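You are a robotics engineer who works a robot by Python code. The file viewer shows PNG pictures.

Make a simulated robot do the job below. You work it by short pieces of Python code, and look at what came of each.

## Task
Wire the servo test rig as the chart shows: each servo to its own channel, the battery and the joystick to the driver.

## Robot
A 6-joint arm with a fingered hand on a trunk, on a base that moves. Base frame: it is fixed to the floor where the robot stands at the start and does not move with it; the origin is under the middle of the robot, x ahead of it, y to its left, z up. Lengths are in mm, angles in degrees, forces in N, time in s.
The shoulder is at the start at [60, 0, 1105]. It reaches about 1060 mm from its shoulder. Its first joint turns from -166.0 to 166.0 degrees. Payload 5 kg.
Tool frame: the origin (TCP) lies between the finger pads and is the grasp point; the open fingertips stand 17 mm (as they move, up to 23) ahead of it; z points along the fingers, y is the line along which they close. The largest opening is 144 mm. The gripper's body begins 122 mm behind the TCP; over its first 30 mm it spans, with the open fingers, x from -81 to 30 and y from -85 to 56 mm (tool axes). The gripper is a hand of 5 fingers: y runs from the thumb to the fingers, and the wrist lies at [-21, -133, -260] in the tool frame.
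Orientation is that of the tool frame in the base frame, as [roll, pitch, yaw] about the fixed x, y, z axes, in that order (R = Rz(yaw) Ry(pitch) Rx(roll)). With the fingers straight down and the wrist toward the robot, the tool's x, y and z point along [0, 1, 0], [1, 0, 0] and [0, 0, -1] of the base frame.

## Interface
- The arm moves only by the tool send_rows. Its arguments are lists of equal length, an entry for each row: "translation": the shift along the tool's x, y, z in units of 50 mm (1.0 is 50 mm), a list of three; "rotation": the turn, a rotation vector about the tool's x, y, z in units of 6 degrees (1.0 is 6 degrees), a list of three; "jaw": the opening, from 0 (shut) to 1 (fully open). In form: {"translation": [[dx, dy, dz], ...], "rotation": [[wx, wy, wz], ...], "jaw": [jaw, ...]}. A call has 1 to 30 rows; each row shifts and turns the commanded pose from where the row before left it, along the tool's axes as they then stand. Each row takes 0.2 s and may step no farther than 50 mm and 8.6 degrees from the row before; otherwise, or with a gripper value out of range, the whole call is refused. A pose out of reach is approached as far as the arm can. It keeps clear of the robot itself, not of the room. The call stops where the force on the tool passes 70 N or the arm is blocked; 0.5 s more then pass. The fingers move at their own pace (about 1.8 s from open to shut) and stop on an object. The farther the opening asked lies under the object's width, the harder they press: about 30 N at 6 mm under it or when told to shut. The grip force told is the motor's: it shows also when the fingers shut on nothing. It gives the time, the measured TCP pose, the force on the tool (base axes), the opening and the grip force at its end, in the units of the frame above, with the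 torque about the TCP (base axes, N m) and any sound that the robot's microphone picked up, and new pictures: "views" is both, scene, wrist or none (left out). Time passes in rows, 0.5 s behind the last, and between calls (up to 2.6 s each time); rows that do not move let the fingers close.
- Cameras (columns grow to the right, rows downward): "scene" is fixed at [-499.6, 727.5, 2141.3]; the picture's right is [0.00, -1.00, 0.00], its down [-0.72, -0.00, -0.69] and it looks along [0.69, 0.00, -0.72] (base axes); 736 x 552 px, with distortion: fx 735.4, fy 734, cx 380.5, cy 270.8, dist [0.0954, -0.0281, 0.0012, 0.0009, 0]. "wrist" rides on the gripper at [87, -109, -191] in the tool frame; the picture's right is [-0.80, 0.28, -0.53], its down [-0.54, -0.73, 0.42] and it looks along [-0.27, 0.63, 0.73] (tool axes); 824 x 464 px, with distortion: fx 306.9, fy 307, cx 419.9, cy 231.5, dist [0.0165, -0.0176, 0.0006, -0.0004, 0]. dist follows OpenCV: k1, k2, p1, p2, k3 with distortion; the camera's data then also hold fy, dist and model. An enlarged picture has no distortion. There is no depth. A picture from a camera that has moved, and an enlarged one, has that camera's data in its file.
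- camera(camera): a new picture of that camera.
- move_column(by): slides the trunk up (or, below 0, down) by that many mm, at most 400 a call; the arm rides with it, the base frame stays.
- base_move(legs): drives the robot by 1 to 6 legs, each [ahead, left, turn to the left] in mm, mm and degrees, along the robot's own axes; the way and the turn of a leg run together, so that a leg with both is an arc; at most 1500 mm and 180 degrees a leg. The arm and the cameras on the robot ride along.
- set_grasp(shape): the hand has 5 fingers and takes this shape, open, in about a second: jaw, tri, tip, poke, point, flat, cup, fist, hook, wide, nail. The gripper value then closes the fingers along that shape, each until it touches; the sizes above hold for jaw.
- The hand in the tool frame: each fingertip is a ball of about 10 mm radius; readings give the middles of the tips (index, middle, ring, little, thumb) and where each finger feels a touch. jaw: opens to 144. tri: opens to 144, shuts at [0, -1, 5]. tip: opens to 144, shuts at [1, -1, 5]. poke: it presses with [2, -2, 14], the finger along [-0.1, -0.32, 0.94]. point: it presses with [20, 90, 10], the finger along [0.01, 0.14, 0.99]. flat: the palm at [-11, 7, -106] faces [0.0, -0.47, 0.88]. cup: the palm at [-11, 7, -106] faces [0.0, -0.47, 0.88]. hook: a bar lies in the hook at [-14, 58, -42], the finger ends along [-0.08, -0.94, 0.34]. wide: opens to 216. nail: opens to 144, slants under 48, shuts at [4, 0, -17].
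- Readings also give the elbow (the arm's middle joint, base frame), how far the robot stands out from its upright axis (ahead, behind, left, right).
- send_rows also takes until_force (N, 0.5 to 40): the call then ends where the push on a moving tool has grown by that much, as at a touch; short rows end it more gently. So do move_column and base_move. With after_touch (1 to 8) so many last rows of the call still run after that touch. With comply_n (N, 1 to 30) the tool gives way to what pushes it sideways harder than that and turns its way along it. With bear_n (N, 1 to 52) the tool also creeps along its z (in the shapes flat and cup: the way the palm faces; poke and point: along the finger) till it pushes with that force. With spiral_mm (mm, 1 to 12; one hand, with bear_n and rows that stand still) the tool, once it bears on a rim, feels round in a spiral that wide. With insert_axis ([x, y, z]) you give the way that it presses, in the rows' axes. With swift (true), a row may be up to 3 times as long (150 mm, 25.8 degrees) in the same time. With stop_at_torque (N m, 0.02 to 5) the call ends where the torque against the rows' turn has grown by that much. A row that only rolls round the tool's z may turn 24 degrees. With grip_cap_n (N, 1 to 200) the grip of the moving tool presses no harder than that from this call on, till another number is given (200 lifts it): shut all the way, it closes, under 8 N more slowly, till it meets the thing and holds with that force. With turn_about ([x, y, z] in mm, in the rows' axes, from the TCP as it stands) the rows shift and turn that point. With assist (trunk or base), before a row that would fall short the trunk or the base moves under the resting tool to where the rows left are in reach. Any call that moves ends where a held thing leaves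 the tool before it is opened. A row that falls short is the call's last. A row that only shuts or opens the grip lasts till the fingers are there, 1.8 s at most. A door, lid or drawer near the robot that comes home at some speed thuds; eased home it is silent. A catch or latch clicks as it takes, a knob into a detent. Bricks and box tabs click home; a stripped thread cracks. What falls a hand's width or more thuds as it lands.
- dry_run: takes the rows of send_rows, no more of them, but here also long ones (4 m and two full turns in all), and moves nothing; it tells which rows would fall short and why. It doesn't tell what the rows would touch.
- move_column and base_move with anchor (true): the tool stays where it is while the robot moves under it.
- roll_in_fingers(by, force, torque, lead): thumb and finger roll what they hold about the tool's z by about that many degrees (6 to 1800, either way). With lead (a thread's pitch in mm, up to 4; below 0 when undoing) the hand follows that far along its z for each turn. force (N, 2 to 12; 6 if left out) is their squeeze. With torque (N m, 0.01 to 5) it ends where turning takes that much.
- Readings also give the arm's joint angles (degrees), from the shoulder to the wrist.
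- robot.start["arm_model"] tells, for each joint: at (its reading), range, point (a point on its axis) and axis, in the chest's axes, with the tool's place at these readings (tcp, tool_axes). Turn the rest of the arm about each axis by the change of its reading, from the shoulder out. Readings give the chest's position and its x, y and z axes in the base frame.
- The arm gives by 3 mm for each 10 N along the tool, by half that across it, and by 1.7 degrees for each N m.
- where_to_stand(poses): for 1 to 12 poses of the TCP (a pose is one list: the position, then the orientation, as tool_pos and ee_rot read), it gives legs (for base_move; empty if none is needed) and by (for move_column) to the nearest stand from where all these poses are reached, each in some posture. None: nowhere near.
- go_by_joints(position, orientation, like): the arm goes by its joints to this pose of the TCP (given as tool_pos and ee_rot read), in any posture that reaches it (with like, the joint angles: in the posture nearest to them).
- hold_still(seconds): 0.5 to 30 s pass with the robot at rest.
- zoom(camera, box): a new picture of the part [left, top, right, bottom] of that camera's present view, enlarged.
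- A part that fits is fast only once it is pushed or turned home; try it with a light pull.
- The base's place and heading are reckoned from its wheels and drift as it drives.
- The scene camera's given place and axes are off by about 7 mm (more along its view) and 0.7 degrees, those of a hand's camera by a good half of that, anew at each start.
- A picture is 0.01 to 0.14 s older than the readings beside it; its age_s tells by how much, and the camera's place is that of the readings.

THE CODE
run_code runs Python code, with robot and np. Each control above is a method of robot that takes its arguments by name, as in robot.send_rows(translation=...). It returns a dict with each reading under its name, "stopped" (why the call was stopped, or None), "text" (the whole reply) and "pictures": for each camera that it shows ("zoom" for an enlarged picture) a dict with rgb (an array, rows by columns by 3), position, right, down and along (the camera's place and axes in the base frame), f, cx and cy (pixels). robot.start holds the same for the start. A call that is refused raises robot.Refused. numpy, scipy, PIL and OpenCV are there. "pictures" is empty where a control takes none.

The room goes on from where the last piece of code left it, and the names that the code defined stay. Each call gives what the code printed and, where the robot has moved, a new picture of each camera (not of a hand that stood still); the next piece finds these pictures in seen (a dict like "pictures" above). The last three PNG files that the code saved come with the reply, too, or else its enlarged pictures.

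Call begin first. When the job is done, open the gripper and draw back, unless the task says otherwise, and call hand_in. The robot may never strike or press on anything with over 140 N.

Request:
begin()

```text
The code runs in /workdir/runs/start0.
time_s: 0.0
tool_pos: [168.3, 453.2, 1132.4]
ee_rot: [180.0, 0.0, 89.9]
contact_force: [0.2, 0.6, 0.0]
moment: [-0.01, 0.02, -0.02]
width: 143.7
gripper_force: 0.1
shape: jaw
fingertips: [[9.4, 80.7, 5.1], [-15.8, 81.9, 6.1], [-39.1, 83.3, -0.2], [-60.9, 79.0, -26.2], [0.1, -82.3, 3.5]]
joint angles: [-93.2, -2.3, 0.0, 107.0, -66.6, 96.1, 72.5]
elbow: [58.9, 23.7, 1460.2]
trunk travel left (down, up): [-514.0, 76.0]
robot x, y, heading: [0.3, -2.6, 0.0]
stands out: [319.0, 319.0, 559.0, 319.0]
chest position: [-1.6, 1.4, 1103.4]
chest axes: [[1.0, 0.0, 0.0003], [0.0, 1.0, -0.0015], [-0.0003, 0.0015, 1.0]]
at 0 s; pictures: scene, wrist
```

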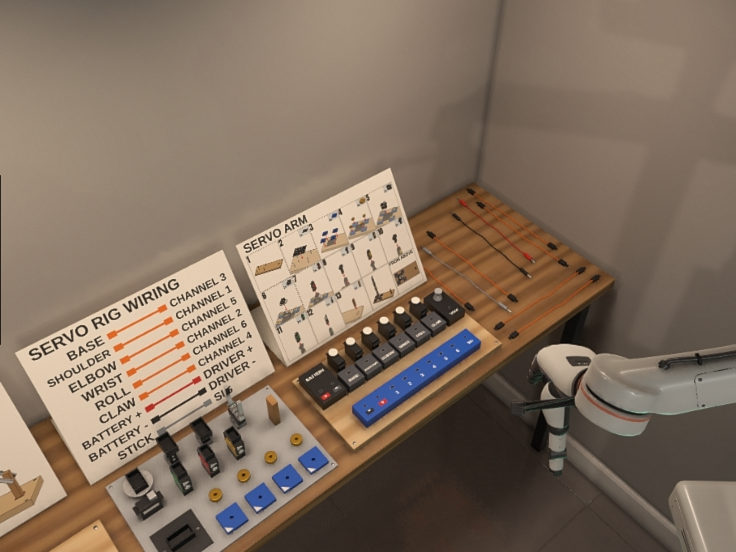

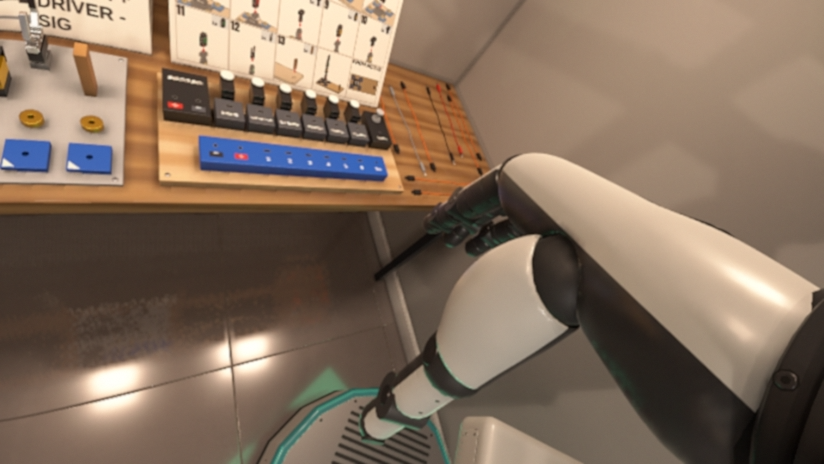

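```python
from PIL import Image
import json
print(robot.start.keys())
print(robot.start['arm_model'])
for k,v in robot.start['pictures'].items():
    print(k,{a:b for a,b in v.items() if a!='rgb'})
def zs(cam,box,name):
    r=robot.zoom(camera=cam,box=box)
    p=r['pictures']['zoom']
    Image.fromarray(p['rgb']).save(name)
    return p
z1=zs('scene',[10,240,280,490],'a.png')
z2=zs('scene',[290,280,510,450],'b.png')
z3=zs('scene',[410,180,620,350],'c.png')
print({a:b for a,b in z3.items() if a!='rgb'}, z3['rgb'].shape)
```

```text
dict_keys(['stopped', 'text', 'time_s', 'tool_pos', 'ee_rot', 'contact_force', 'moment', 'width', 'gripper_force', 'shape', 'fingertips', 'joint angles', 'elbow', 'trunk travel left (down, up)', 'robot x, y, heading', 'stands out', 'chest position', 'chest axes', 'pictures', 'arm_model'])
{'at': [-93.25, -2.32, 0.0, 107.04, -66.63, 96.12, 72.47], 'range': [[-164.0, 164.0], [-84.0, 118.0], [0.0, 0.0], [2.0, 147.0], [-164.0, 164.0], [-164.0, 164.0], [-172.0, 172.0]], 'point': [[60.3, -1.4, -171.4], [60.3, -1.6, 0.2], [60.6, -6.1, 106.2], [59.0, 22.6, 355.3], [51.3, 159.3, 360.0], [36.0, 428.8, 289.5], [78.1, 428.9, 233.5]], 'axis': [[-0.0003, 0.0015, -1.0], [-0.9984, -0.0566, 0.0002], [0.0, 0.0, 0.0], [-0.9984, -0.0566, 0.0002], [-0.0549, 0.966, -0.2528], [-0.3592, 0.2631, -0.8954], [0.6009, 0.0012, -0.7993]], 'slides': [False, False, False, False, False, False, False], 'tcp': [169.0, 450.6, 29.1], 'tool_axes': [[0.001, 1.0, 0.0022], [1.0, -0.001, -0.0012], [-0.0012, 0.0022, -1.0]]}
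scene {'position': array([-499.6,  727.5, 2141.3]), 'right': array([ 0.0016, -1.    ,  0.    ]), 'down': array([-0.7214, -0.0011, -0.6926]), 'along': array([ 0.6926,  0.0011, -0.7214]), 'f': 735.4, 'cx': 380.5, 'cy': 270.8, 'fy': 734.0, 'dist': array([ 0.0954, -0.0281,  0.0012,  0.0009,  0.    ]), 'model': 'radial', 'age_s': 0.045}
wrist {'position': array([  59.2,  542.9, 1323.7]), 'right': array([ 0.2836, -0.7958,  0.535 ]), 'down': array([-0.7265, -0.5424, -0.4218]), 'along': array([ 0.6259, -0.2691, -0.732 ]), 'f': 306.9, 'cx': 419.9, 'cy': 231.5, 'fy': 307.0, 'dist': array([ 0.0165, -0.0176,  0.0006, -0.0004,  0.    ]), 'model': 'radial', 'age_s': 0.025}
{'position': array([-499.6,  727.5, 2141.3]), 'right': array([ 0.0016, -1.    ,  0.    ]), 'down': array([-0.7214, -0.0011, -0.6926]), 'along': array([ 0.6926,  0.0011, -0.7214]), 'f': 2379.6, 'cx': -63.2, 'cy': 294.0, 'age_s': 0.045} (550, 736, 3)
at 0 s; pictures: a.png, b.png, c.png
```

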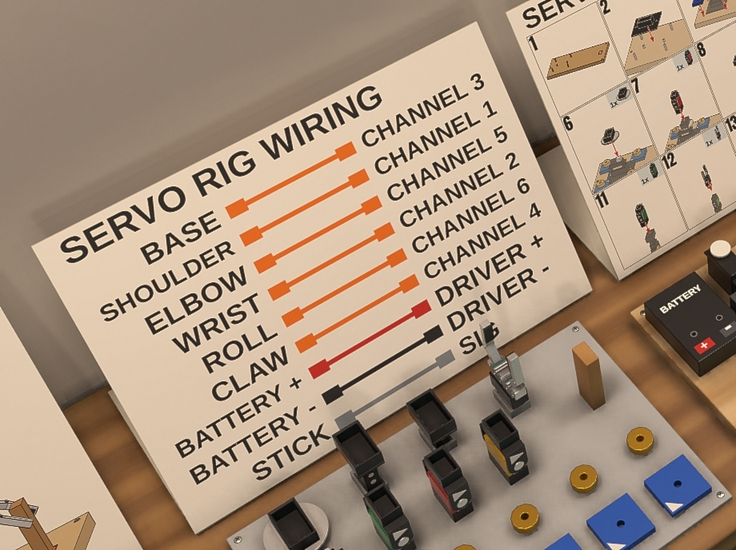

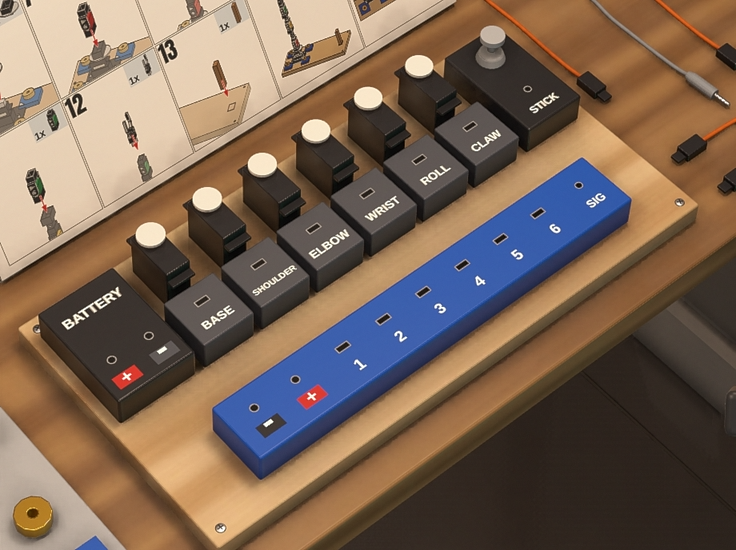

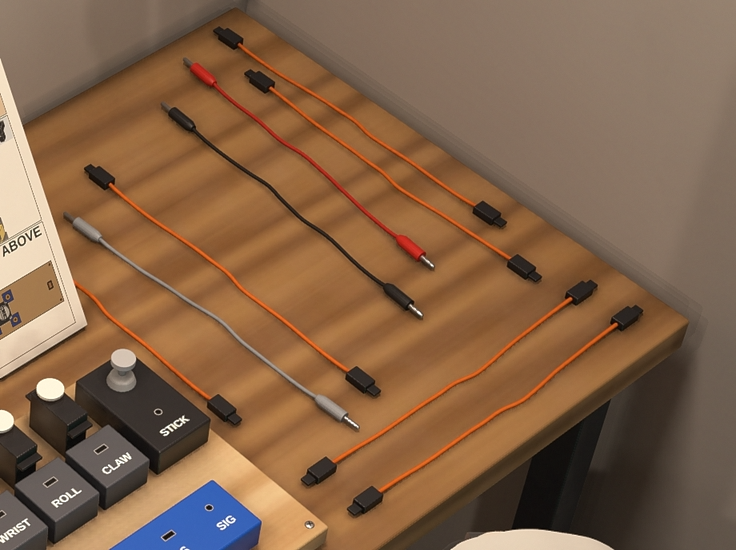

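```python
import cv2
from scipy.spatial.transform import Rotation as Rot
np.set_printoptions(precision=2,suppress=True,linewidth=150)
def ray(p,u,v):
    fy=p.get('fy',p['f'])
    if 'dist' in p:
        K=np.array([[p['f'],0,p['cx']],[0,fy,p['cy']],[0,0,1]])
        x,y=cv2.undistortPoints(np.array([[[u,v]]],float),K,np.array(p['dist']))[0,0]
    else:
        x,y=(u-p['cx'])/p['f'],(v-p['cy'])/fy
    d=x*np.array(p['right'])+y*np.array(p['down'])+np.array(p['along'])
    return np.array(p['position'],float),d/np.linalg.norm(d)
def onz(p,u,v,z):
    o,d=ray(p,u,v); return o+d*(z-o[2])/d[2]
def tri(*rs):
    A=np.zeros((3,3));b=np.zeros(3)
    for o,d in rs:
        M=np.eye(3)-np.outer(d,d);A+=M;b+=M@o
    x=np.linalg.solve(A,b)
    return x,[round(float(np.linalg.norm(np.cross(x-o,d))),2) for o,d in rs]
def proj(p,X):
    X=np.array(X,float)-p['position']
    c=np.array([X@p['right'],X@p['down'],X@p['along']])
    fy=p.get('fy',p['f'])
    K=np.array([[p['f'],0,p['cx']],[0,fy,p['cy']],[0,0,1]])
    return cv2.projectPoints(c[None],np.zeros(3),np.zeros(3),K,np.array(p.get('dist',np.zeros(5))))[0][0,0]
S0=robot.start['pictures']['scene'];W0=robot.start['pictures']['wrist']
w1=zs('wrist',[140,50,420,210],'a.png')
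w2=zs('wrist',[360,50,520,210],'b.png')
z4=zs('scene',[490,240,610,350],'c.png')
```

```text
at 0 s; pictures: a.png, b.png, c.png
```

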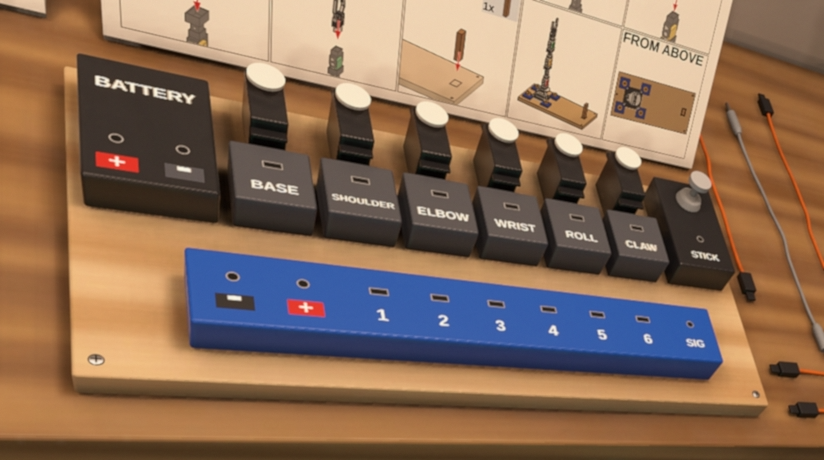

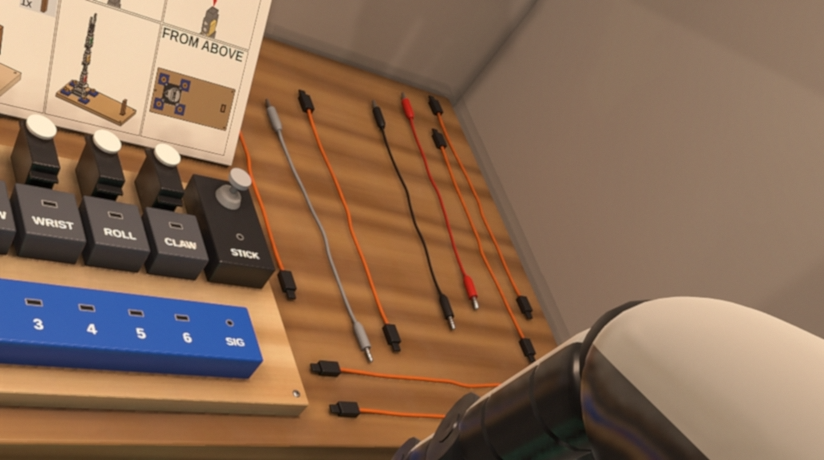

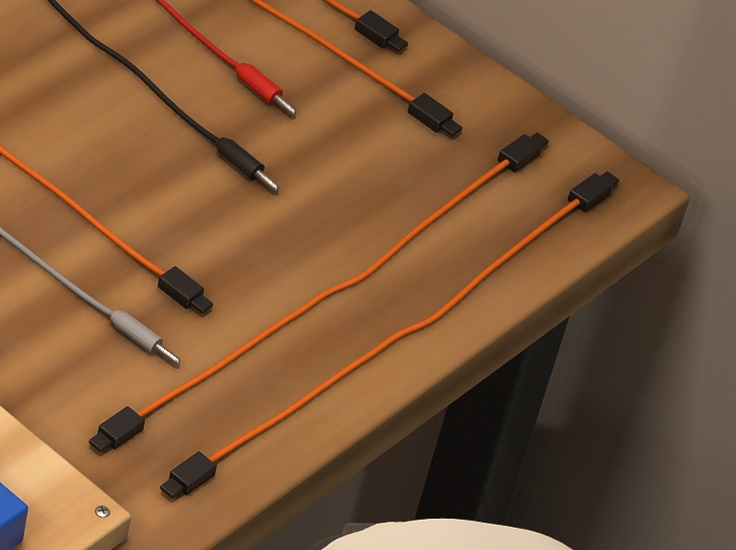

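```python
sc={'B+':(112,359),'B-':(149,336),'BASE':(202,300),'SHOULDER':(258,264),'ELBOW':(313,228),'WRIST':(367,193),'ROLL':(419,159),'CLAW':(470,125),'STICK':(527.5,89),
'D-':(254,407.5),'D+':(295,379.5),'1':(343,346.5),'2':(383,319),'3':(423,291.5),'4':(462,265),'5':(500,239),'6':(538,212.5),'SIG':(579,185),'scr1':(220,528),'scr2':(680,203)}
wr={'B+':(116,138),'B-':(183,149.5),'BASE':(272,165),'SHOULDER':(360,180),'ELBOW':(439,193.5),'WRIST':(512,206),'ROLL':(579,218),'CLAW':(640,228.5),'STICK':(700,239.5),
'D-':(232.5,276),'D+':(303,283.5),'1':(378.5,291.5),'2':(440,297.5),'3':(496,303.5),'4':(548,309),'5':(597,314),'6':(643,319),'SIG':(690,324),'scr1':(96,359),'scr2':(756,394.5)}
P0={}
for k in sc:
    x,e=tri(ray(z2,*sc[k]),ray(w1,*wr[k]));P0[k]=x;print(k,x,e)
for n,a,b in [('o1',(320,470),(327,369)),('o2',(366,499),(345,409)),('greyN',(331,408),(362,337)),('blackN',(399,295),(446,306)),('redN',(411,247),(470,286)),('greyF',(87,229),(274,118)),('redF',(203,73),(408,108)),('oF',(230,38),(435,106)),('oN',(224,409),(287,283))]:
    print(n,*tri(ray(z3,*a),ray(w2,*b)))
```

```text
B+ [427.37 857.47 811.2 ] [7.95, 7.95]
B- [447.72 833.21 810.27] [8.86, 8.86]
BASE [477.98 797.69 809.77] [9.04, 9.04]
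SHOULDER [509.32 758.59 810.35] [10.27, 10.27]
ELBOW [538.19 719.02 814.1 ] [11.05, 11.05]
WRIST [564.42 678.99 820.67] [12.11, 12.11]
ROLL [588.27 639.49 829.  ] [13.3, 13.3]
CLAW [607.34 600.95 842.01] [13.95, 13.95]
STICK [622.5  559.68 859.88] [13.0, 13.0]
D- [396.3  762.73 800.31] [7.79, 7.79]
D+ [421.2  735.08 797.58] [8.55, 8.55]
1 [448.5  701.71 797.68] [9.18, 9.18]
2 [472.47 672.78 797.7 ] [10.43, 10.43]
3 [492.32 643.45 802.66] [11.09, 11.09]
4 [507.84 614.53 812.25] [11.85, 11.85]
5 [518.51 586.43 827.05] [12.67, 12.67]
6 [525.71 559.27 845.16] [12.83, 12.83]
SIG [527.4  531.61 869.88] [12.72, 12.72]
scr1 [321.21 785.39 769.59] [5.53, 5.53]
scr2 [472.46 473.3  911.97] [11.23, 11.23]
o1 [543.63 455.35 881.8 ] [11.1, 11.1]
o2 [492.77 435.94 910.58] [9.04, 9.04]
greyN [602.58 440.58 877.97] [11.17, 11.17]
blackN [718.15 378.48 870.63] [9.12, 9.12]
redN [770.61 362.15 868.26] [9.08, 9.08]
greyF [853.94 598.05 814.99] [13.41, 13.41]
redF [1023.32  492.91  827.73] [13.21, 13.21]
oF [1065.66  467.14  829.63] [12.77, 12.77]
oN [639.78 509.05 840.25] [12.42, 12.42]
at 0 s; pictures: none, as the robot has not moved
```

```python
import time
def still(n,jaw,**k):
    return robot.send_rows(translation=[[0,0,0]]*n,rotation=[[0,0,0]]*n,jaw=[jaw]*n,**k)
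ims=[]
for sh in ['tip','nail','tri']:
    r=robot.set_grasp(shape=sh);print(sh,r['width'],r['fingertips'])
    for j in [0.3,0.2,0.1,0.0]:
        r=still(1,j);print(j,r['width'],r['fingertips'],r['gripper_force'])
        if j==0.1:
            a=robot.zoom(camera='scene',box=[490,330,650,490])['pictures']['zoom']['rgb']
            b=robot.camera(camera='wrist')['pictures']['wrist']['rgb']
            a=cv2.resize(a,(int(a.shape[1]*464/a.shape[0]),464))
            Image.fromarray(np.hstack([a,b])).save(sh+'.png')
print(r['text'])
```

```text
tip 140.0 [[-0.1, 76.1, 5.5], [-13.4, -3.8, -60.0], [-36.6, -10.5, -76.2], [-52.1, -13.0, -79.9], [0.1, -82.3, 3.5]]
0.3 41.2 [[0.6, 30.6, 6.3], [-12.3, -4.7, -66.8], [-34.1, -10.4, -78.9], [-51.7, -11.9, -88.2], [0.3, -32.9, 4.5]] 0.0
0.2 25.8 [[0.0, 23.9, 5.2], [-12.0, -5.7, -66.7], [-34.6, -9.4, -77.8], [-51.7, -11.9, -88.2], [-0.1, -24.6, 2.8]] 0.1
0.1 16.0 [[2.4, 9.3, 2.9], [-12.0, -4.9, -68.7], [-34.6, -10.1, -81.3], [-50.8, -10.7, -89.9], [1.0, -12.5, 2.6]] 0.0
0.0 0.1 [[1.7, 6.9, 4.7], [-11.7, -5.3, -70.4], [-34.6, -10.1, -81.3], [-52.3, -11.4, -90.6], [-0.2, -8.7, 4.2]] 30.2
nail 133.0 [[0.2, 78.8, 4.9], [-11.8, -5.4, -68.4], [-35.0, -10.1, -79.8], [-50.8, -10.9, -89.4], [1.0, -74.2, 5.2]]
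0.3 39.5 [[1.8, 29.6, -15.6], [-12.0, -5.8, -66.9], [-35.0, -9.5, -79.4], [-51.1, -11.9, -88.7], [2.6, -32.6, -17.7]] 0.0
0.2 27.0 [[3.0, 24.6, -15.8], [-11.6, -5.4, -66.2], [-34.9, -9.6, -78.4], [-51.8, -10.2, -87.9], [3.5, -24.6, -17.7]] 0.0
0.1 13.3 [[4.0, 17.0, -15.6], [-11.6, -5.4, -66.2], [-34.9, -9.6, -78.4], [-51.8, -10.2, -87.9], [2.8, -17.9, -18.4]] 0.1
0.0 0.0 [[5.7, 7.4, -15.7], [-11.7, -4.8, -68.7], [-34.7, -9.9, -81.2], [-50.9, -11.1, -90.1], [2.8, -9.6, -18.7]] 30.0
tri 131.3 [[11.3, 76.0, 7.1], [-12.6, 70.5, 5.6], [-34.5, -10.3, -80.3], [-52.2, -10.8, -89.0], [-1.0, -78.6, 3.9]]
0.3 43.1 [[12.2, 31.2, 6.2], [-13.2, 30.3, 5.8], [-36.2, -10.4, -79.3], [-52.1, -10.5, -87.8], [0.2, -32.0, 4.4]] 0.0
0.2 27.4 [[11.7, 24.3, 5.6], [-12.1, 23.2, 5.9], [-35.3, -9.2, -78.6], [-51.0, -10.5, -88.4], [-0.6, -25.0, 3.5]] 0.0
0.1 12.3 [[11.7, 16.1, 5.4], [-13.4, 16.8, 4.9], [-35.3, -10.3, -80.2], [-51.3, -12.0, -88.3], [0.5, -16.5, 3.9]] 0.0
0.0 0.0 [[11.8, 4.6, 5.1], [-12.6, 4.8, 5.6], [-35.0, -9.9, -81.0], [-50.9, -10.6, -89.5], [0.2, -6.0, 2.9]] 30.0
time_s: 20.6
tool_pos: [168.5, 452.3, 1131.8]
ee_rot: [180.0, 0.1, 89.9]
contact_force: [0.0, -0.5, -0.1]
mean force: [0.12, -0.15, -0.01]
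moment: [0.01, 0.01, 0.01]
width: 0.0
gripper_force: 30.0
shape: tri
fingertips: [[11.8, 4.6, 5.1], [-12.6, 4.8, 5.6], [-35.0, -9.9, -81.0], [-50.9, -10.6, -89.5], [0.2, -6.0, 2.9]]
joint angles: [-93.2, -2.4, 0.0, 107.0, -66.7, 96.3, 72.3]
elbow: [58.6, 24.7, 1459.9]
joints allow a turn about the tool's z of: [90.0, -190.0]
trunk travel left (down, up): [-514.0, 76.0]
robot x, y, heading: [0.3, -2.6, 0.0]
stands out: [319.0, 319.0, 559.0, 319.0]
chest position: [-1.7, 1.4, 1103.4]
chest axes: [[1.0, 0.0, 0.0003], [0.0, 1.0, -0.0015], [-0.0003, 0.0015, 1.0]]
at 21 s; pictures: scene, wrist, tip.png, nail.png, tri.png
```

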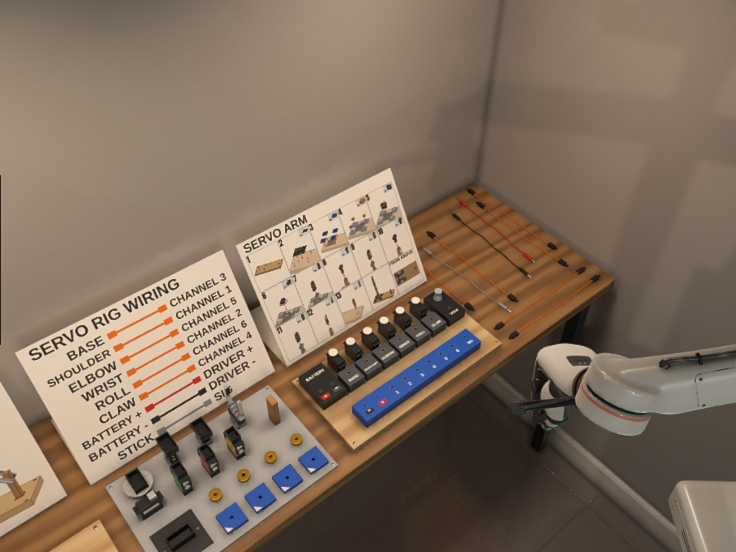

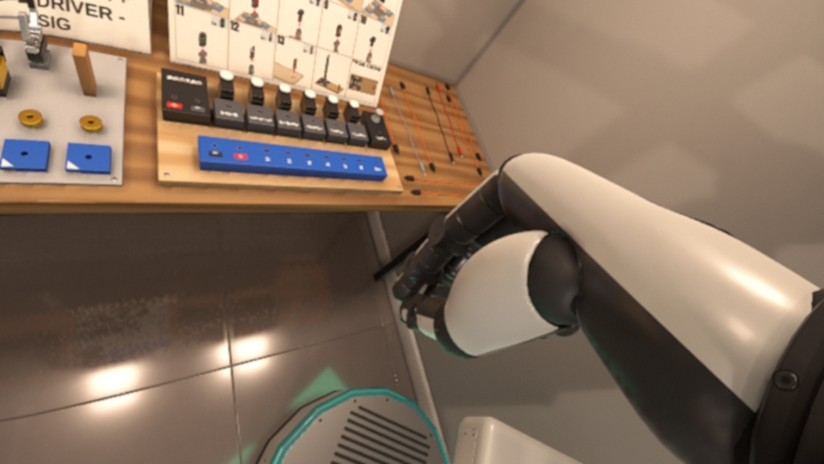

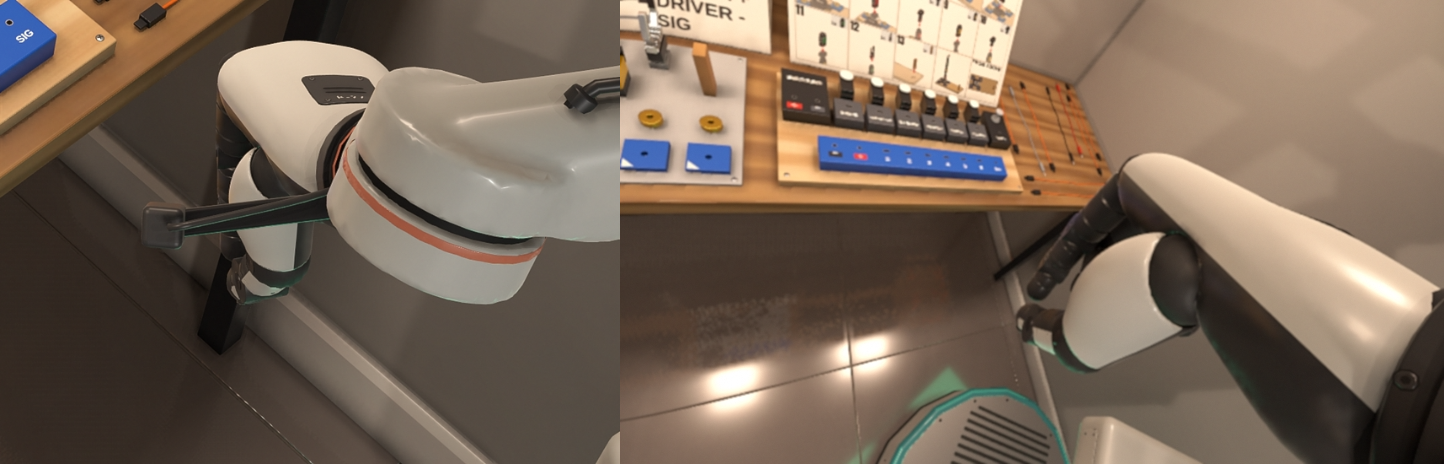

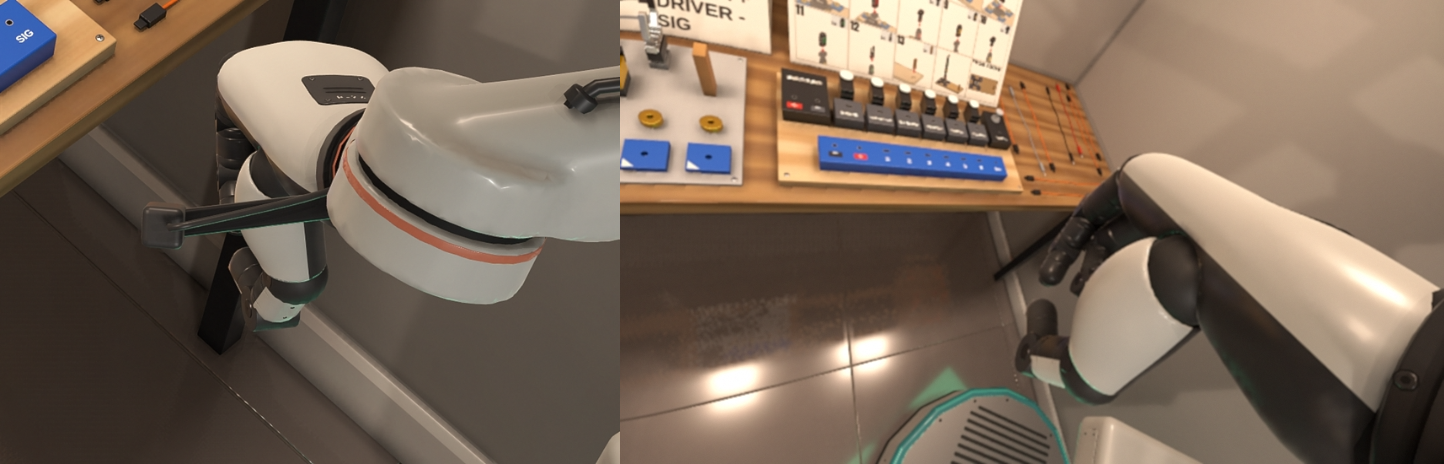

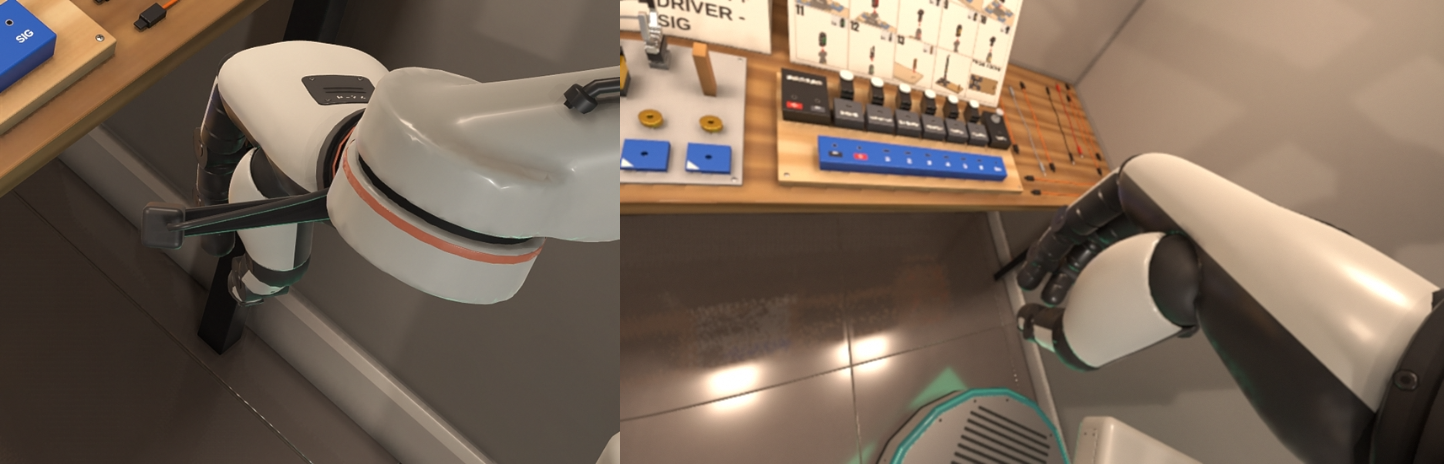

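```python
import pickle
from scipy.optimize import least_squares
AM=robot.start['arm_model']
def RM(e): return Rot.from_euler('xyz',e,degrees=True).as_matrix()
def EU(R): return Rot.from_matrix(R).as_euler('xyz',degrees=True)
def Rv(ax,deg): 
    ax=np.array(ax,float); return Rot.from_rotvec(ax/np.linalg.norm(ax)*np.radians(deg)).as_matrix()
ST={'r':r,'jaw':0.0}
def upd(r):
    ST['r']=r; return r
def pose(r=None):
    r=r or ST['r']; return np.array(r['tool_pos'],float),RM(r['ee_rot'])
def brief(r=None):
    r=r or ST['r']
    print('t',r['time_s'],'pos',r['tool_pos'],'rot',r['ee_rot'],'F',r['contact_force'],'w',r['width'],'g',r['gripper_force'],'q',r['joint angles'],'stop',r['stopped'])
def mkrows(p0,R0,wps,step=30,astep=6):
    T=[];W=[]
    p,R=p0,R0
    for p1,R1 in wps:
        p1=np.array(p1,float)
        rv=Rot.from_matrix(R.T@R1).as_rotvec()
        n=max(1,int(np.ceil(max(np.linalg.norm(p1-p)/step,np.degrees(np.linalg.norm(rv))/astep))))
        dp=(p1-p)/n;dR=Rot.from_rotvec(rv/n).as_matrix()
        for i in range(n):
            T.append((R.T@dp/50).tolist());W.append((np.degrees(rv/n)/6).tolist())
            R=R@dR;p=p+dp
    return T,W
def move(p1,R1=None,jaw=None,step=30,astep=6,**k):
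    p0,R0=pose()
    if R1 is None:R1=R0
    if jaw is not None: ST['jaw']=jaw
    T,W=mkrows(p0,R0,[(p1,R1)],step,astep)
    for i in range(0,len(T),30):
        r=upd(robot.send_rows(translation=T[i:i+30],rotation=W[i:i+30],jaw=[ST['jaw']]*len(T[i:i+30]),**k))
        if r['stopped']: print('STOP',r['stopped']);break
    return r
def dry(wps):
    p0,R0=pose()
    T,W=mkrows(p0,R0,wps,150,25)
    return robot.dry_run(translation=T,rotation=W,jaw=[ST['jaw']]*len(T))['text']
def fk(q,links=False):
    R=np.eye(3);t=np.zeros(3);pts=[]
    for i in range(7):
        a=np.array(AM['axis'][i]);pt=np.array(AM['point'][i])
        pts.append(R@pt+t)
        if np.linalg.norm(a)<.5: continue
        Ri=Rv(a,q[i]-AM['at'][i]);ti=pt-Ri@pt
        t=R@ti+t;R=R@Ri
    p=R@np.array(AM['tcp'])+t;Rt=R@np.array(AM['tool_axes']).T
    return (p,Rt,np.array(pts)) if links else (p,Rt)
r=upd(robot.set_grasp(shape='tip'));r=upd(still(1,0.15));ST['jaw']=0.15
print(fk(r['joint angles']),r['chest position']);brief()
for n,uv in [('tableFR',(613,279)),('tableBR',(474,183)),('front',(260,537)),('back',(0,440))]:
    print(n,onz(S0,*uv,760),onz(S0,*uv,800))
p,R=pose()
print(dry([([300,600,1100],R),([400,450,1100],R),([550,330,1100],R)]))
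```

```text
(array([169.48, 449.93,  30.  ]), array([[ 0.,  1., -0.],
       [ 1., -0.,  0.],
       [ 0., -0., -1.]])) [-1.7, 1.4, 1103.4]
t 24.2 pos [168.5, 452.3, 1131.8] rot [180.0, 0.1, 89.9] F [-0.7, 0.2, 0.5] w 21.6 g 0.0 q [-93.2, -2.4, 0.0, 107.0, -66.7, 96.3, 72.3] stop None
tableFR [798.75 136.41 760.  ] [761.15 153.53 800.  ]
tableBR [1184.71  456.05  760.  ] [1135.93  463.91  800.  ]
front [120.01 958.96 760.  ] [102.07 952.26 800.  ]
back [ 335.38 1523.69  760.  ] [ 311.2  1500.64  800.  ]
every row is in reach
fingertips at the last pose, as now bent (base frame): [[568.0, 332.0, 1095.0], [545.0, 319.0, 1167.0], [540.0, 295.0, 1179.0], [539.0, 280.0, 1188.0], [529.0, 331.0, 1096.0]]
at 24 s; pictures: scene, wrist
```

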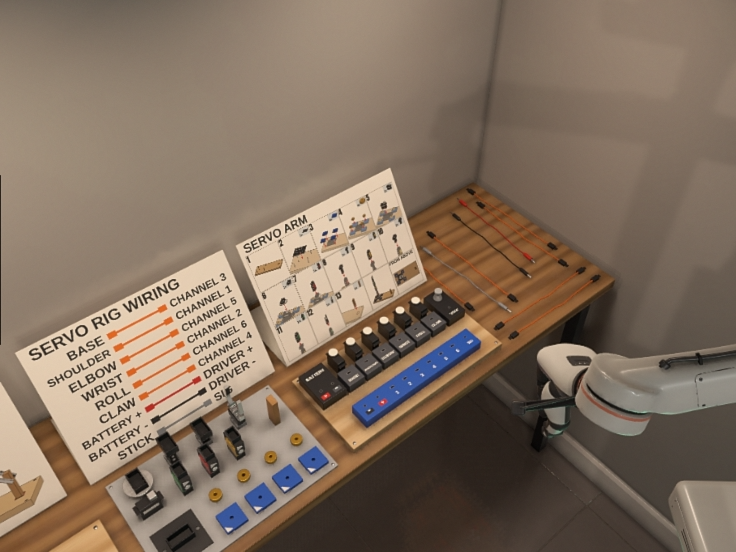

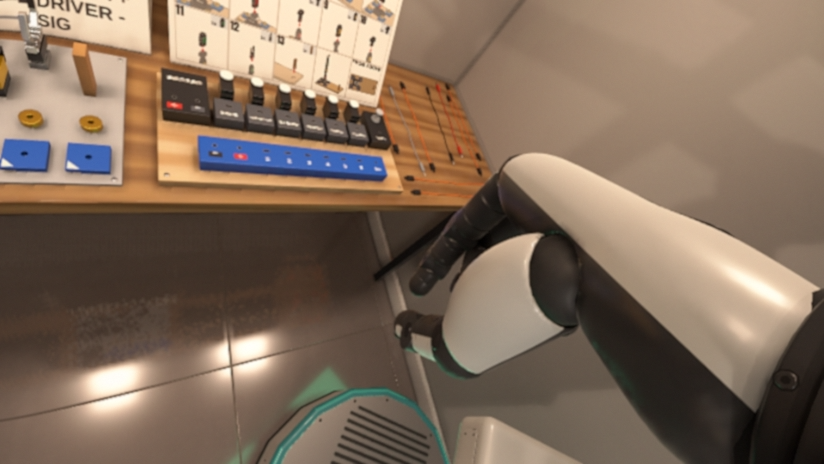

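```python
SV=[]
def snap(name=None):
    r=robot.camera(camera='wrist');p=r['pictures']['wrist']
    p['tp']=pose()
    if name: Image.fromarray(p['rgb']).save(name)
    return p
R0=RM([180,0,90])
Rz=lambda a:Rv([0,0,1],a)
print(robot.camera(camera='wrist').keys())
for i,(p,R) in enumerate([([300,620,1000],Rz(20)@R0),([450,480,980],Rz(40)@R0),([620,340,960],Rz(40)@R0)]):
    t=dry([(p,R)]);print(t[:200])
    if 'every row' not in t: break
    move(p,R);upd(still(2,ST['jaw']));brief();SV.append(snap('abc'[i]+'.png'))
```

```text
dict_keys(['stopped', 'text', 'taken', 'pictures'])
every row is in reach
fingertips at the last pose, as now bent (base frame): [[317.0, 628.0, 996.0], [299.0, 608.0, 1068.0], [303.0, 583.0, 1080.0], [307.0, 569.0, 1089.0], [280.0, 614.0, 997.0]]
t 27.2 pos [301.1, 620.0, 1002.5] rot [179.8, 0.1, 110.2] F [-0.6, -0.1, 0.1] w 23.0 g 0.1 q [-77.5, 24.2, 0.0, 92.3, -57.4, 58.0, 65.9] stop None
every row is in reach
fingertips at the last pose, as now bent (base frame): [[463.0, 494.0, 973.0], [453.0, 468.0, 1044.0], [464.0, 447.0, 1057.0], [473.0, 434.0, 1066.0], [432.0, 466.0, 974.0]]
t 30.4 pos [448.0, 477.9, 977.0] rot [-179.7, -0.2, 129.6] F [0.6, -0.2, -0.1] w 23.0 g 0.0 q [-51.3, 13.6, 0.0, 111.0, -25.8, 23.4, 22.4] stop None
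every row is in reach
fingertips at the last pose, as now bent (base frame): [[636.0, 357.0, 956.0], [625.0, 331.0, 1026.0], [636.0, 310.0, 1039.0], [646.0, 297.0, 1048.0], [604.0, 329.0, 956.0]]
t 33.2 pos [621.2, 342.5, 960.1] rot [179.9, 0.0, 130.4] F [0.4, -0.2, 0.1] w 23.0 g 0.1 q [-26.9, 21.7, 0.0, 102.5, 17.0, 24.3, -38.8] stop None
at 33 s; pictures: scene, wrist, a.png, b.png, c.png
```

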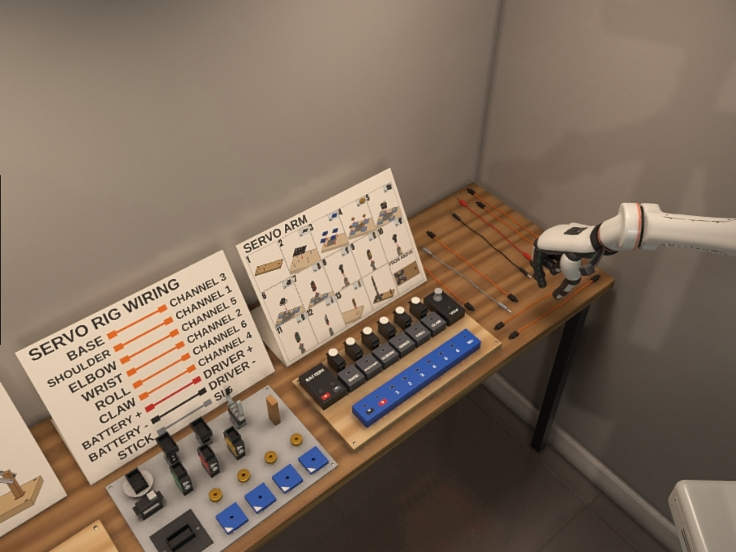

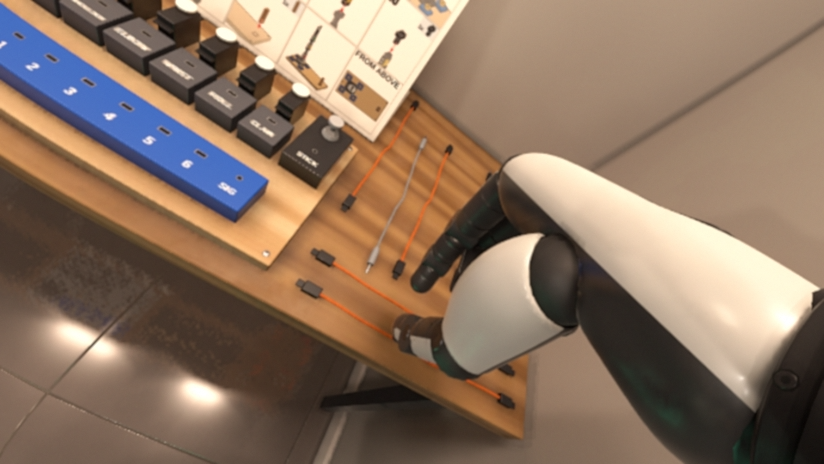

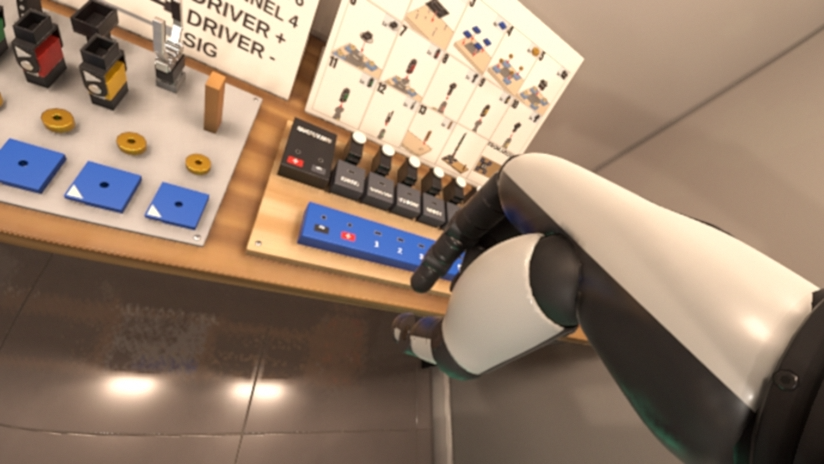

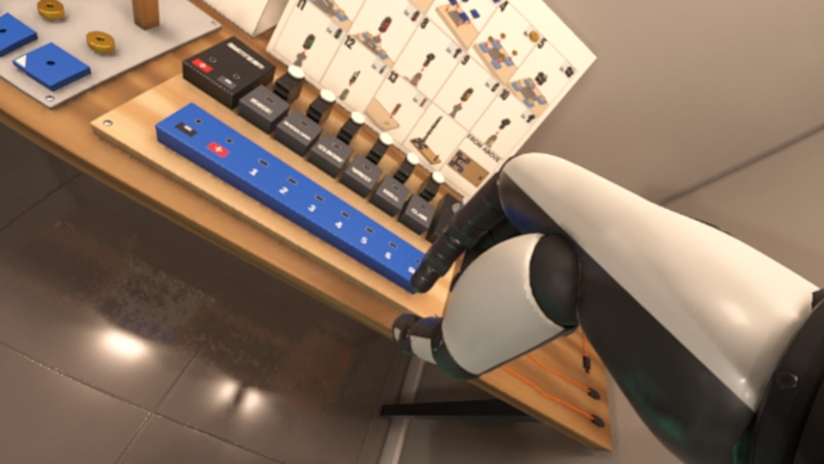

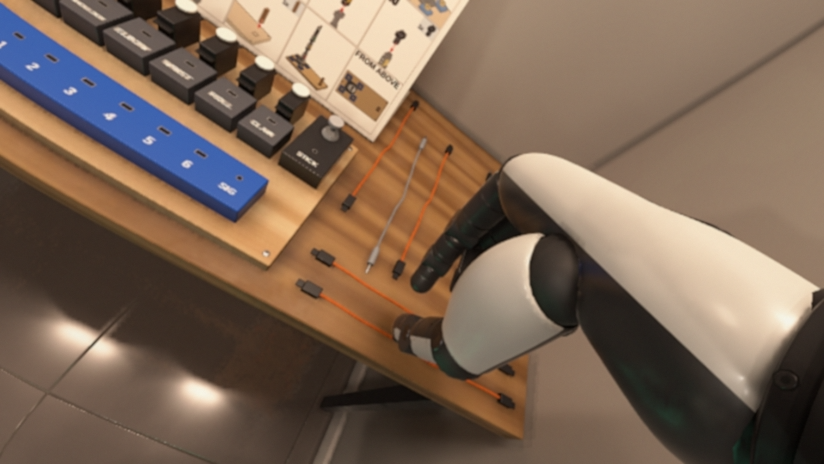

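```python
obs={'scr1':[(SV[0],(258.5,243)),(SV[1],(107,123)),(z2,sc['scr1']),(w1,wr['scr1'])],
'scr2':[(SV[2],(265.5,254)),(z2,sc['scr2']),(w1,wr['scr2'])],
'D-':[(SV[0],(324,217.5)),(SV[1],(198.5,121.5)),(z2,sc['D-']),(w1,wr['D-'])],
'1':[(SV[0],(378,232.5)),(SV[1],(263,162)),(SV[2],(19,36)),(z2,sc['1']),(w1,wr['1'])],
'6':[(SV[1],(393,247)),(SV[2],(201,154.5)),(z2,sc['6']),(w1,wr['6'])],
'SIG':[(SV[2],(240,178)),(z2,sc['SIG']),(w1,wr['SIG'])],
'STICK':[(SV[2],(314.5,151)),(z2,sc['STICK']),(w1,wr['STICK'])],
'o1':[(SV[2],(325,258)),(z3,(320,470)),(w2,(327,369))],
'o2':[(SV[2],(311,289)),(z3,(366,499)),(w2,(345,409))],
'tFR':[(SV[2],(523,437)),(SV[1],(612,449)),(S0,(613,279))],
'bTR':[(SV[0],(584,60)),(SV[1],(596,57)),(S0,(390,169))],
'bBR':[(SV[2],(375,141)),(z3,(87,327)),(w2,(230,163))],
}
for k,o in obs.items():
    print(k,*tri(*[ray(p,*uv) for p,uv in o]))
    ww=[ray(p,*uv) for p,uv in o if p['position'][2]<2000]
    if len(ww)>1: print('   wrist only',*tri(*ww))
for s in SV: 
    p,R=s['tp'];print(R.T@(s['position']-p),R.T@s['along'],R.T@s['right'])
```

```text
scr1 [305.51 776.39 804.46] [9.26, 6.41, 11.6, 6.17]
   wrist only [302.67 764.31 825.71] [1.37, 1.66, 2.48]
scr2 [566.43 453.46 809.17] [3.56, 14.87, 13.53]
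   wrist only [563.68 446.79 826.31] [2.68, 2.68]
D- [379.33 754.5  833.59] [9.97, 5.52, 14.1, 5.83]
   wrist only [374.63 743.9  852.03] [1.17, 2.05, 2.75]
1 [422.28 693.9  843.73] [9.74, 3.99, 2.99, 17.16, 6.53]
   wrist only [422.28 687.31 852.76] [1.59, 2.25, 1.1, 3.77]
6 [536.21 557.94 839.8 ] [8.64, 3.9, 16.69, 9.51]
   wrist only [533.42 550.76 853.32] [1.51, 1.96, 3.0]
SIG [559.71 529.45 837.99] [4.98, 14.15, 12.67]
   wrist only [558.11 521.32 852.66] [2.89, 2.89]
STICK [649.54 559.11 838.25] [6.62, 15.34, 12.19]
   wrist only [645.67 550.13 852.85] [3.1, 3.1]
o1 [632.32 436.26 792.08] [4.7, 15.47, 13.26]
   wrist only [627.11 429.98 809.98] [3.27, 3.27]
o2 [603.95 405.77 792.11] [3.54, 14.92, 12.94]
   wrist only [599.74 400.48 809.38] [2.78, 2.78]
tFR [718.28 173.99 867.54] [16.63, 3.16, 15.51]
   wrist only [783.93 128.86 818.38] [0.38, 0.38]
bTR [ 863.17  694.01 1074.65] [5.62, 9.79, 15.23]
   wrist only [ 875.51  689.1  1075.75] [1.26, 1.26]
bBR [778.23 603.49 797.16] [10.68, 18.75, 11.06]
   wrist only [775.5  595.05 810.88] [4.06, 4.06]
[  87.49 -109.17 -190.14] [-0.27  0.63  0.73] [-0.8   0.28 -0.53]
[  87.86 -107.97 -190.73] [-0.27  0.63  0.73] [-0.8   0.28 -0.53]
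[  88.99 -109.48 -190.49] [-0.27  0.63  0.73] [-0.8   0.28 -0.54]
at 33 s; pictures: none, as the robot has not moved
```

```python
ang=np.radians(39.4)
TB=np.array([[np.sin(ang),np.cos(ang),0],[-np.cos(ang),np.sin(ang),0],[0,0,1]]) # columns u,v,w
toT=lambda p:TB.T@np.array(p,float)
toB=lambda p:TB@np.array(p,float)
def flat(r):
    o,d=r;o=o.copy();d=d.copy();o[2]=0;d[2]=0;return o,d/np.linalg.norm(d)
x,e=tri(*[flat(ray(p,*uv)) for p,uv in [(SV[0],(700,106)),(SV[1],(740,161)),(SV[2],(700,99)),(W0,(490,41)),(S0,(487,100))]])
print('corner',toT(x),e)
# crude scene correction from wrist-only points
ref={'scr1':[302.67,764.31,825.71],'scr2':[563.68,446.79,826.31],'D-':[374.63,743.9,852.03],'6':[533.42,550.76,853.32],'STICK':[645.67,550.13,852.85]}
for k in ref: print(k,toT(ref[k]),toT(onz(z2,*sc[k],ref[k][2]))-toT(ref[k]))
off=np.mean([toT(onz(z2,*sc[k],ref[k][2]))-toT(ref[k]) for k in ref],0)
for k in sc: print(k,toT(onz(z2,*sc[k],853))-off)
for n,uv in [('o1L',(320,470)),('o1R',(581,293)),('o2L',(366,499)),('o2R',(626,318)),('o3N',(224,409)),('greyN',(331,408)),('greyF',(87,229)),('o4N',(362,380)),('o4F',(101,177)),('blackN',(399,295)),('blackF',(181,118)),('redN',(411,247)),('redF',(203,73)),('o5N',(523,267)),('o5F',(261,81)),('o6N',(488,213)),('o6F',(230,38)),('cFR',(688,321)),('cBR',(236,8))]:
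    print(n,toT(onz(z3,*uv,809))-off)
for i in range(3):
    r=upd(robot.hold_still(seconds=0.5));p=snap();pp,R=pose();print(pp,r['ee_rot'],p['position'],R.T@(p['position']-pp),p['along'].tolist())
r=upd(still(2,ST['jaw'],views='wrist'));p=r['pictures']['wrist'];pp,R=pose();print(pp,r['ee_rot'],p['position'],R.T@(p['position']-pp))
print(r['text'])
```

```text
corner [ 410.34 1190.19    0.  ] [6.05, 5.27, 1.7, 8.24, 10.65]
scr1 [-398.49  719.01  825.71] [-26.8   -5.22   0.  ]
scr2 [ 12.54 719.17 826.31] [-32.37  -6.25   0.  ]
D- [-337.05  761.67  852.03] [-27.3   -5.86   0.  ]
6 [-87.01 761.78 853.32] [-31.08  -6.53   0.  ]
STICK [-15.28 848.12 852.85] [-32.08  -6.61  -0.  ]
B+ [-382.78  848.4   853.  ]
B- [-353.55  847.67  853.  ]
BASE [-309.34  848.55  853.  ]
SHOULDER [-262.44  848.19  853.  ]
ELBOW [-214.84  848.25  853.  ]
WRIST [-167.07  848.07  853.  ]
ROLL [-119.71  848.1   853.  ]
CLAW [-71.68 848.58 853.  ]
STICK [-17.53 847.51 853.  ]
D- [-334.81  761.39  853.  ]
D+ [-301.3   761.31  853.  ]
1 [-261.13  761.36  853.  ]
2 [-226.93  761.39  853.  ]
3 [-192.07  761.43  853.  ]
4 [-157.59  761.28  853.  ]
5 [-123.26  761.23  853.  ]
6 [-87.98 761.5  853.  ]
SIG [-49.8  761.11 853.  ]
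scr1 [-404.78  706.65  853.  ]
scr2 [ -7.35 706.08 853.  ]
o1L [ 63.81 758.79 809.  ]
o1R [348.66 755.48 809.  ]
o2L [ 69.96 718.98 809.  ]
o2R [354.67 716.11 809.  ]
o3N [ 50.88 845.07 809.  ]
greyN [112.99 795.48 809.  ]
greyF [  99.1  1051.24  809.  ]
o4N [151.09 800.27 809.  ]
o4F [ 148.16 1089.    809.  ]
blackN [237.73 843.52 809.  ]
blackF [ 247.97 1099.98  809.  ]
redN [283.9  873.74 809.  ]
redF [ 301.87 1129.8   809.  ]
o5N [335.48 802.84 809.  ]
o5F [ 332.8  1091.11  809.  ]
o6N [360.24 861.06 809.  ]
o6F [ 351.92 1148.41  809.  ]
cFR [389.01 683.91 809.  ]
cBR [ 384.46 1174.36  809.  ]
[621.1 342.5 960.1] [179.9, 0.0, 130.4] [ 479.8  339.2 1150.4] [  89.07 -109.41 -190.49] [0.6525, 0.2016, -0.7304]
[621.1 342.5 960.1] [179.9, 0.0, 130.4] [ 479.8  339.2 1150.4] [  89.07 -109.41 -190.49] [0.6525, 0.2016, -0.7305]
[621.1 342.5 960.1] [179.9, 0.0, 130.4] [ 479.8  339.2 1150.4] [  89.07 -109.41 -190.49] [0.6525, 0.2016, -0.7305]
[621.1 342.5 960.1] [179.9, 0.0, 130.4] [ 479.8  339.2 1150.4] [  89.07 -109.41 -190.49]
time_s: 35.2
tool_pos: [621.1, 342.5, 960.1]
ee_rot: [179.9, 0.0, 130.4]
contact_force: [-0.5, 0.4, 0.1]
mean force: [0.42, -0.07, 0.31]
moment: [0.01, -0.01, 0.01]
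width: 23.0
gripper_force: 0.1
shape: tip
fingertips: [[0.7, 20.0, 5.3], [-11.8, -4.9, -66.1], [-35.2, -9.4, -79.1], [-50.4, -11.1, -87.7], [0.3, -22.5, 4.8]]
joint angles: [-26.9, 21.7, 0.0, 102.5, 17.0, 24.3, -38.7]
elbow: [208.7, 77.8, 1421.9]
joints allow a turn about the tool's z of: [0.0, -100.0]
trunk travel left (down, up): [-514.0, 76.0]
robot x, y, heading: [0.3, -2.6, 0.0]
stands out: [703.0, 319.0, 402.0, 319.0]
chest position: [1.2, 1.4, 1104.6]
chest axes: [[1.0, 0.0, -0.0011], [0.0, 1.0, -0.0012], [0.0011, 0.0012, 1.0]]
at 35 s; pictures: scene, wrist
```

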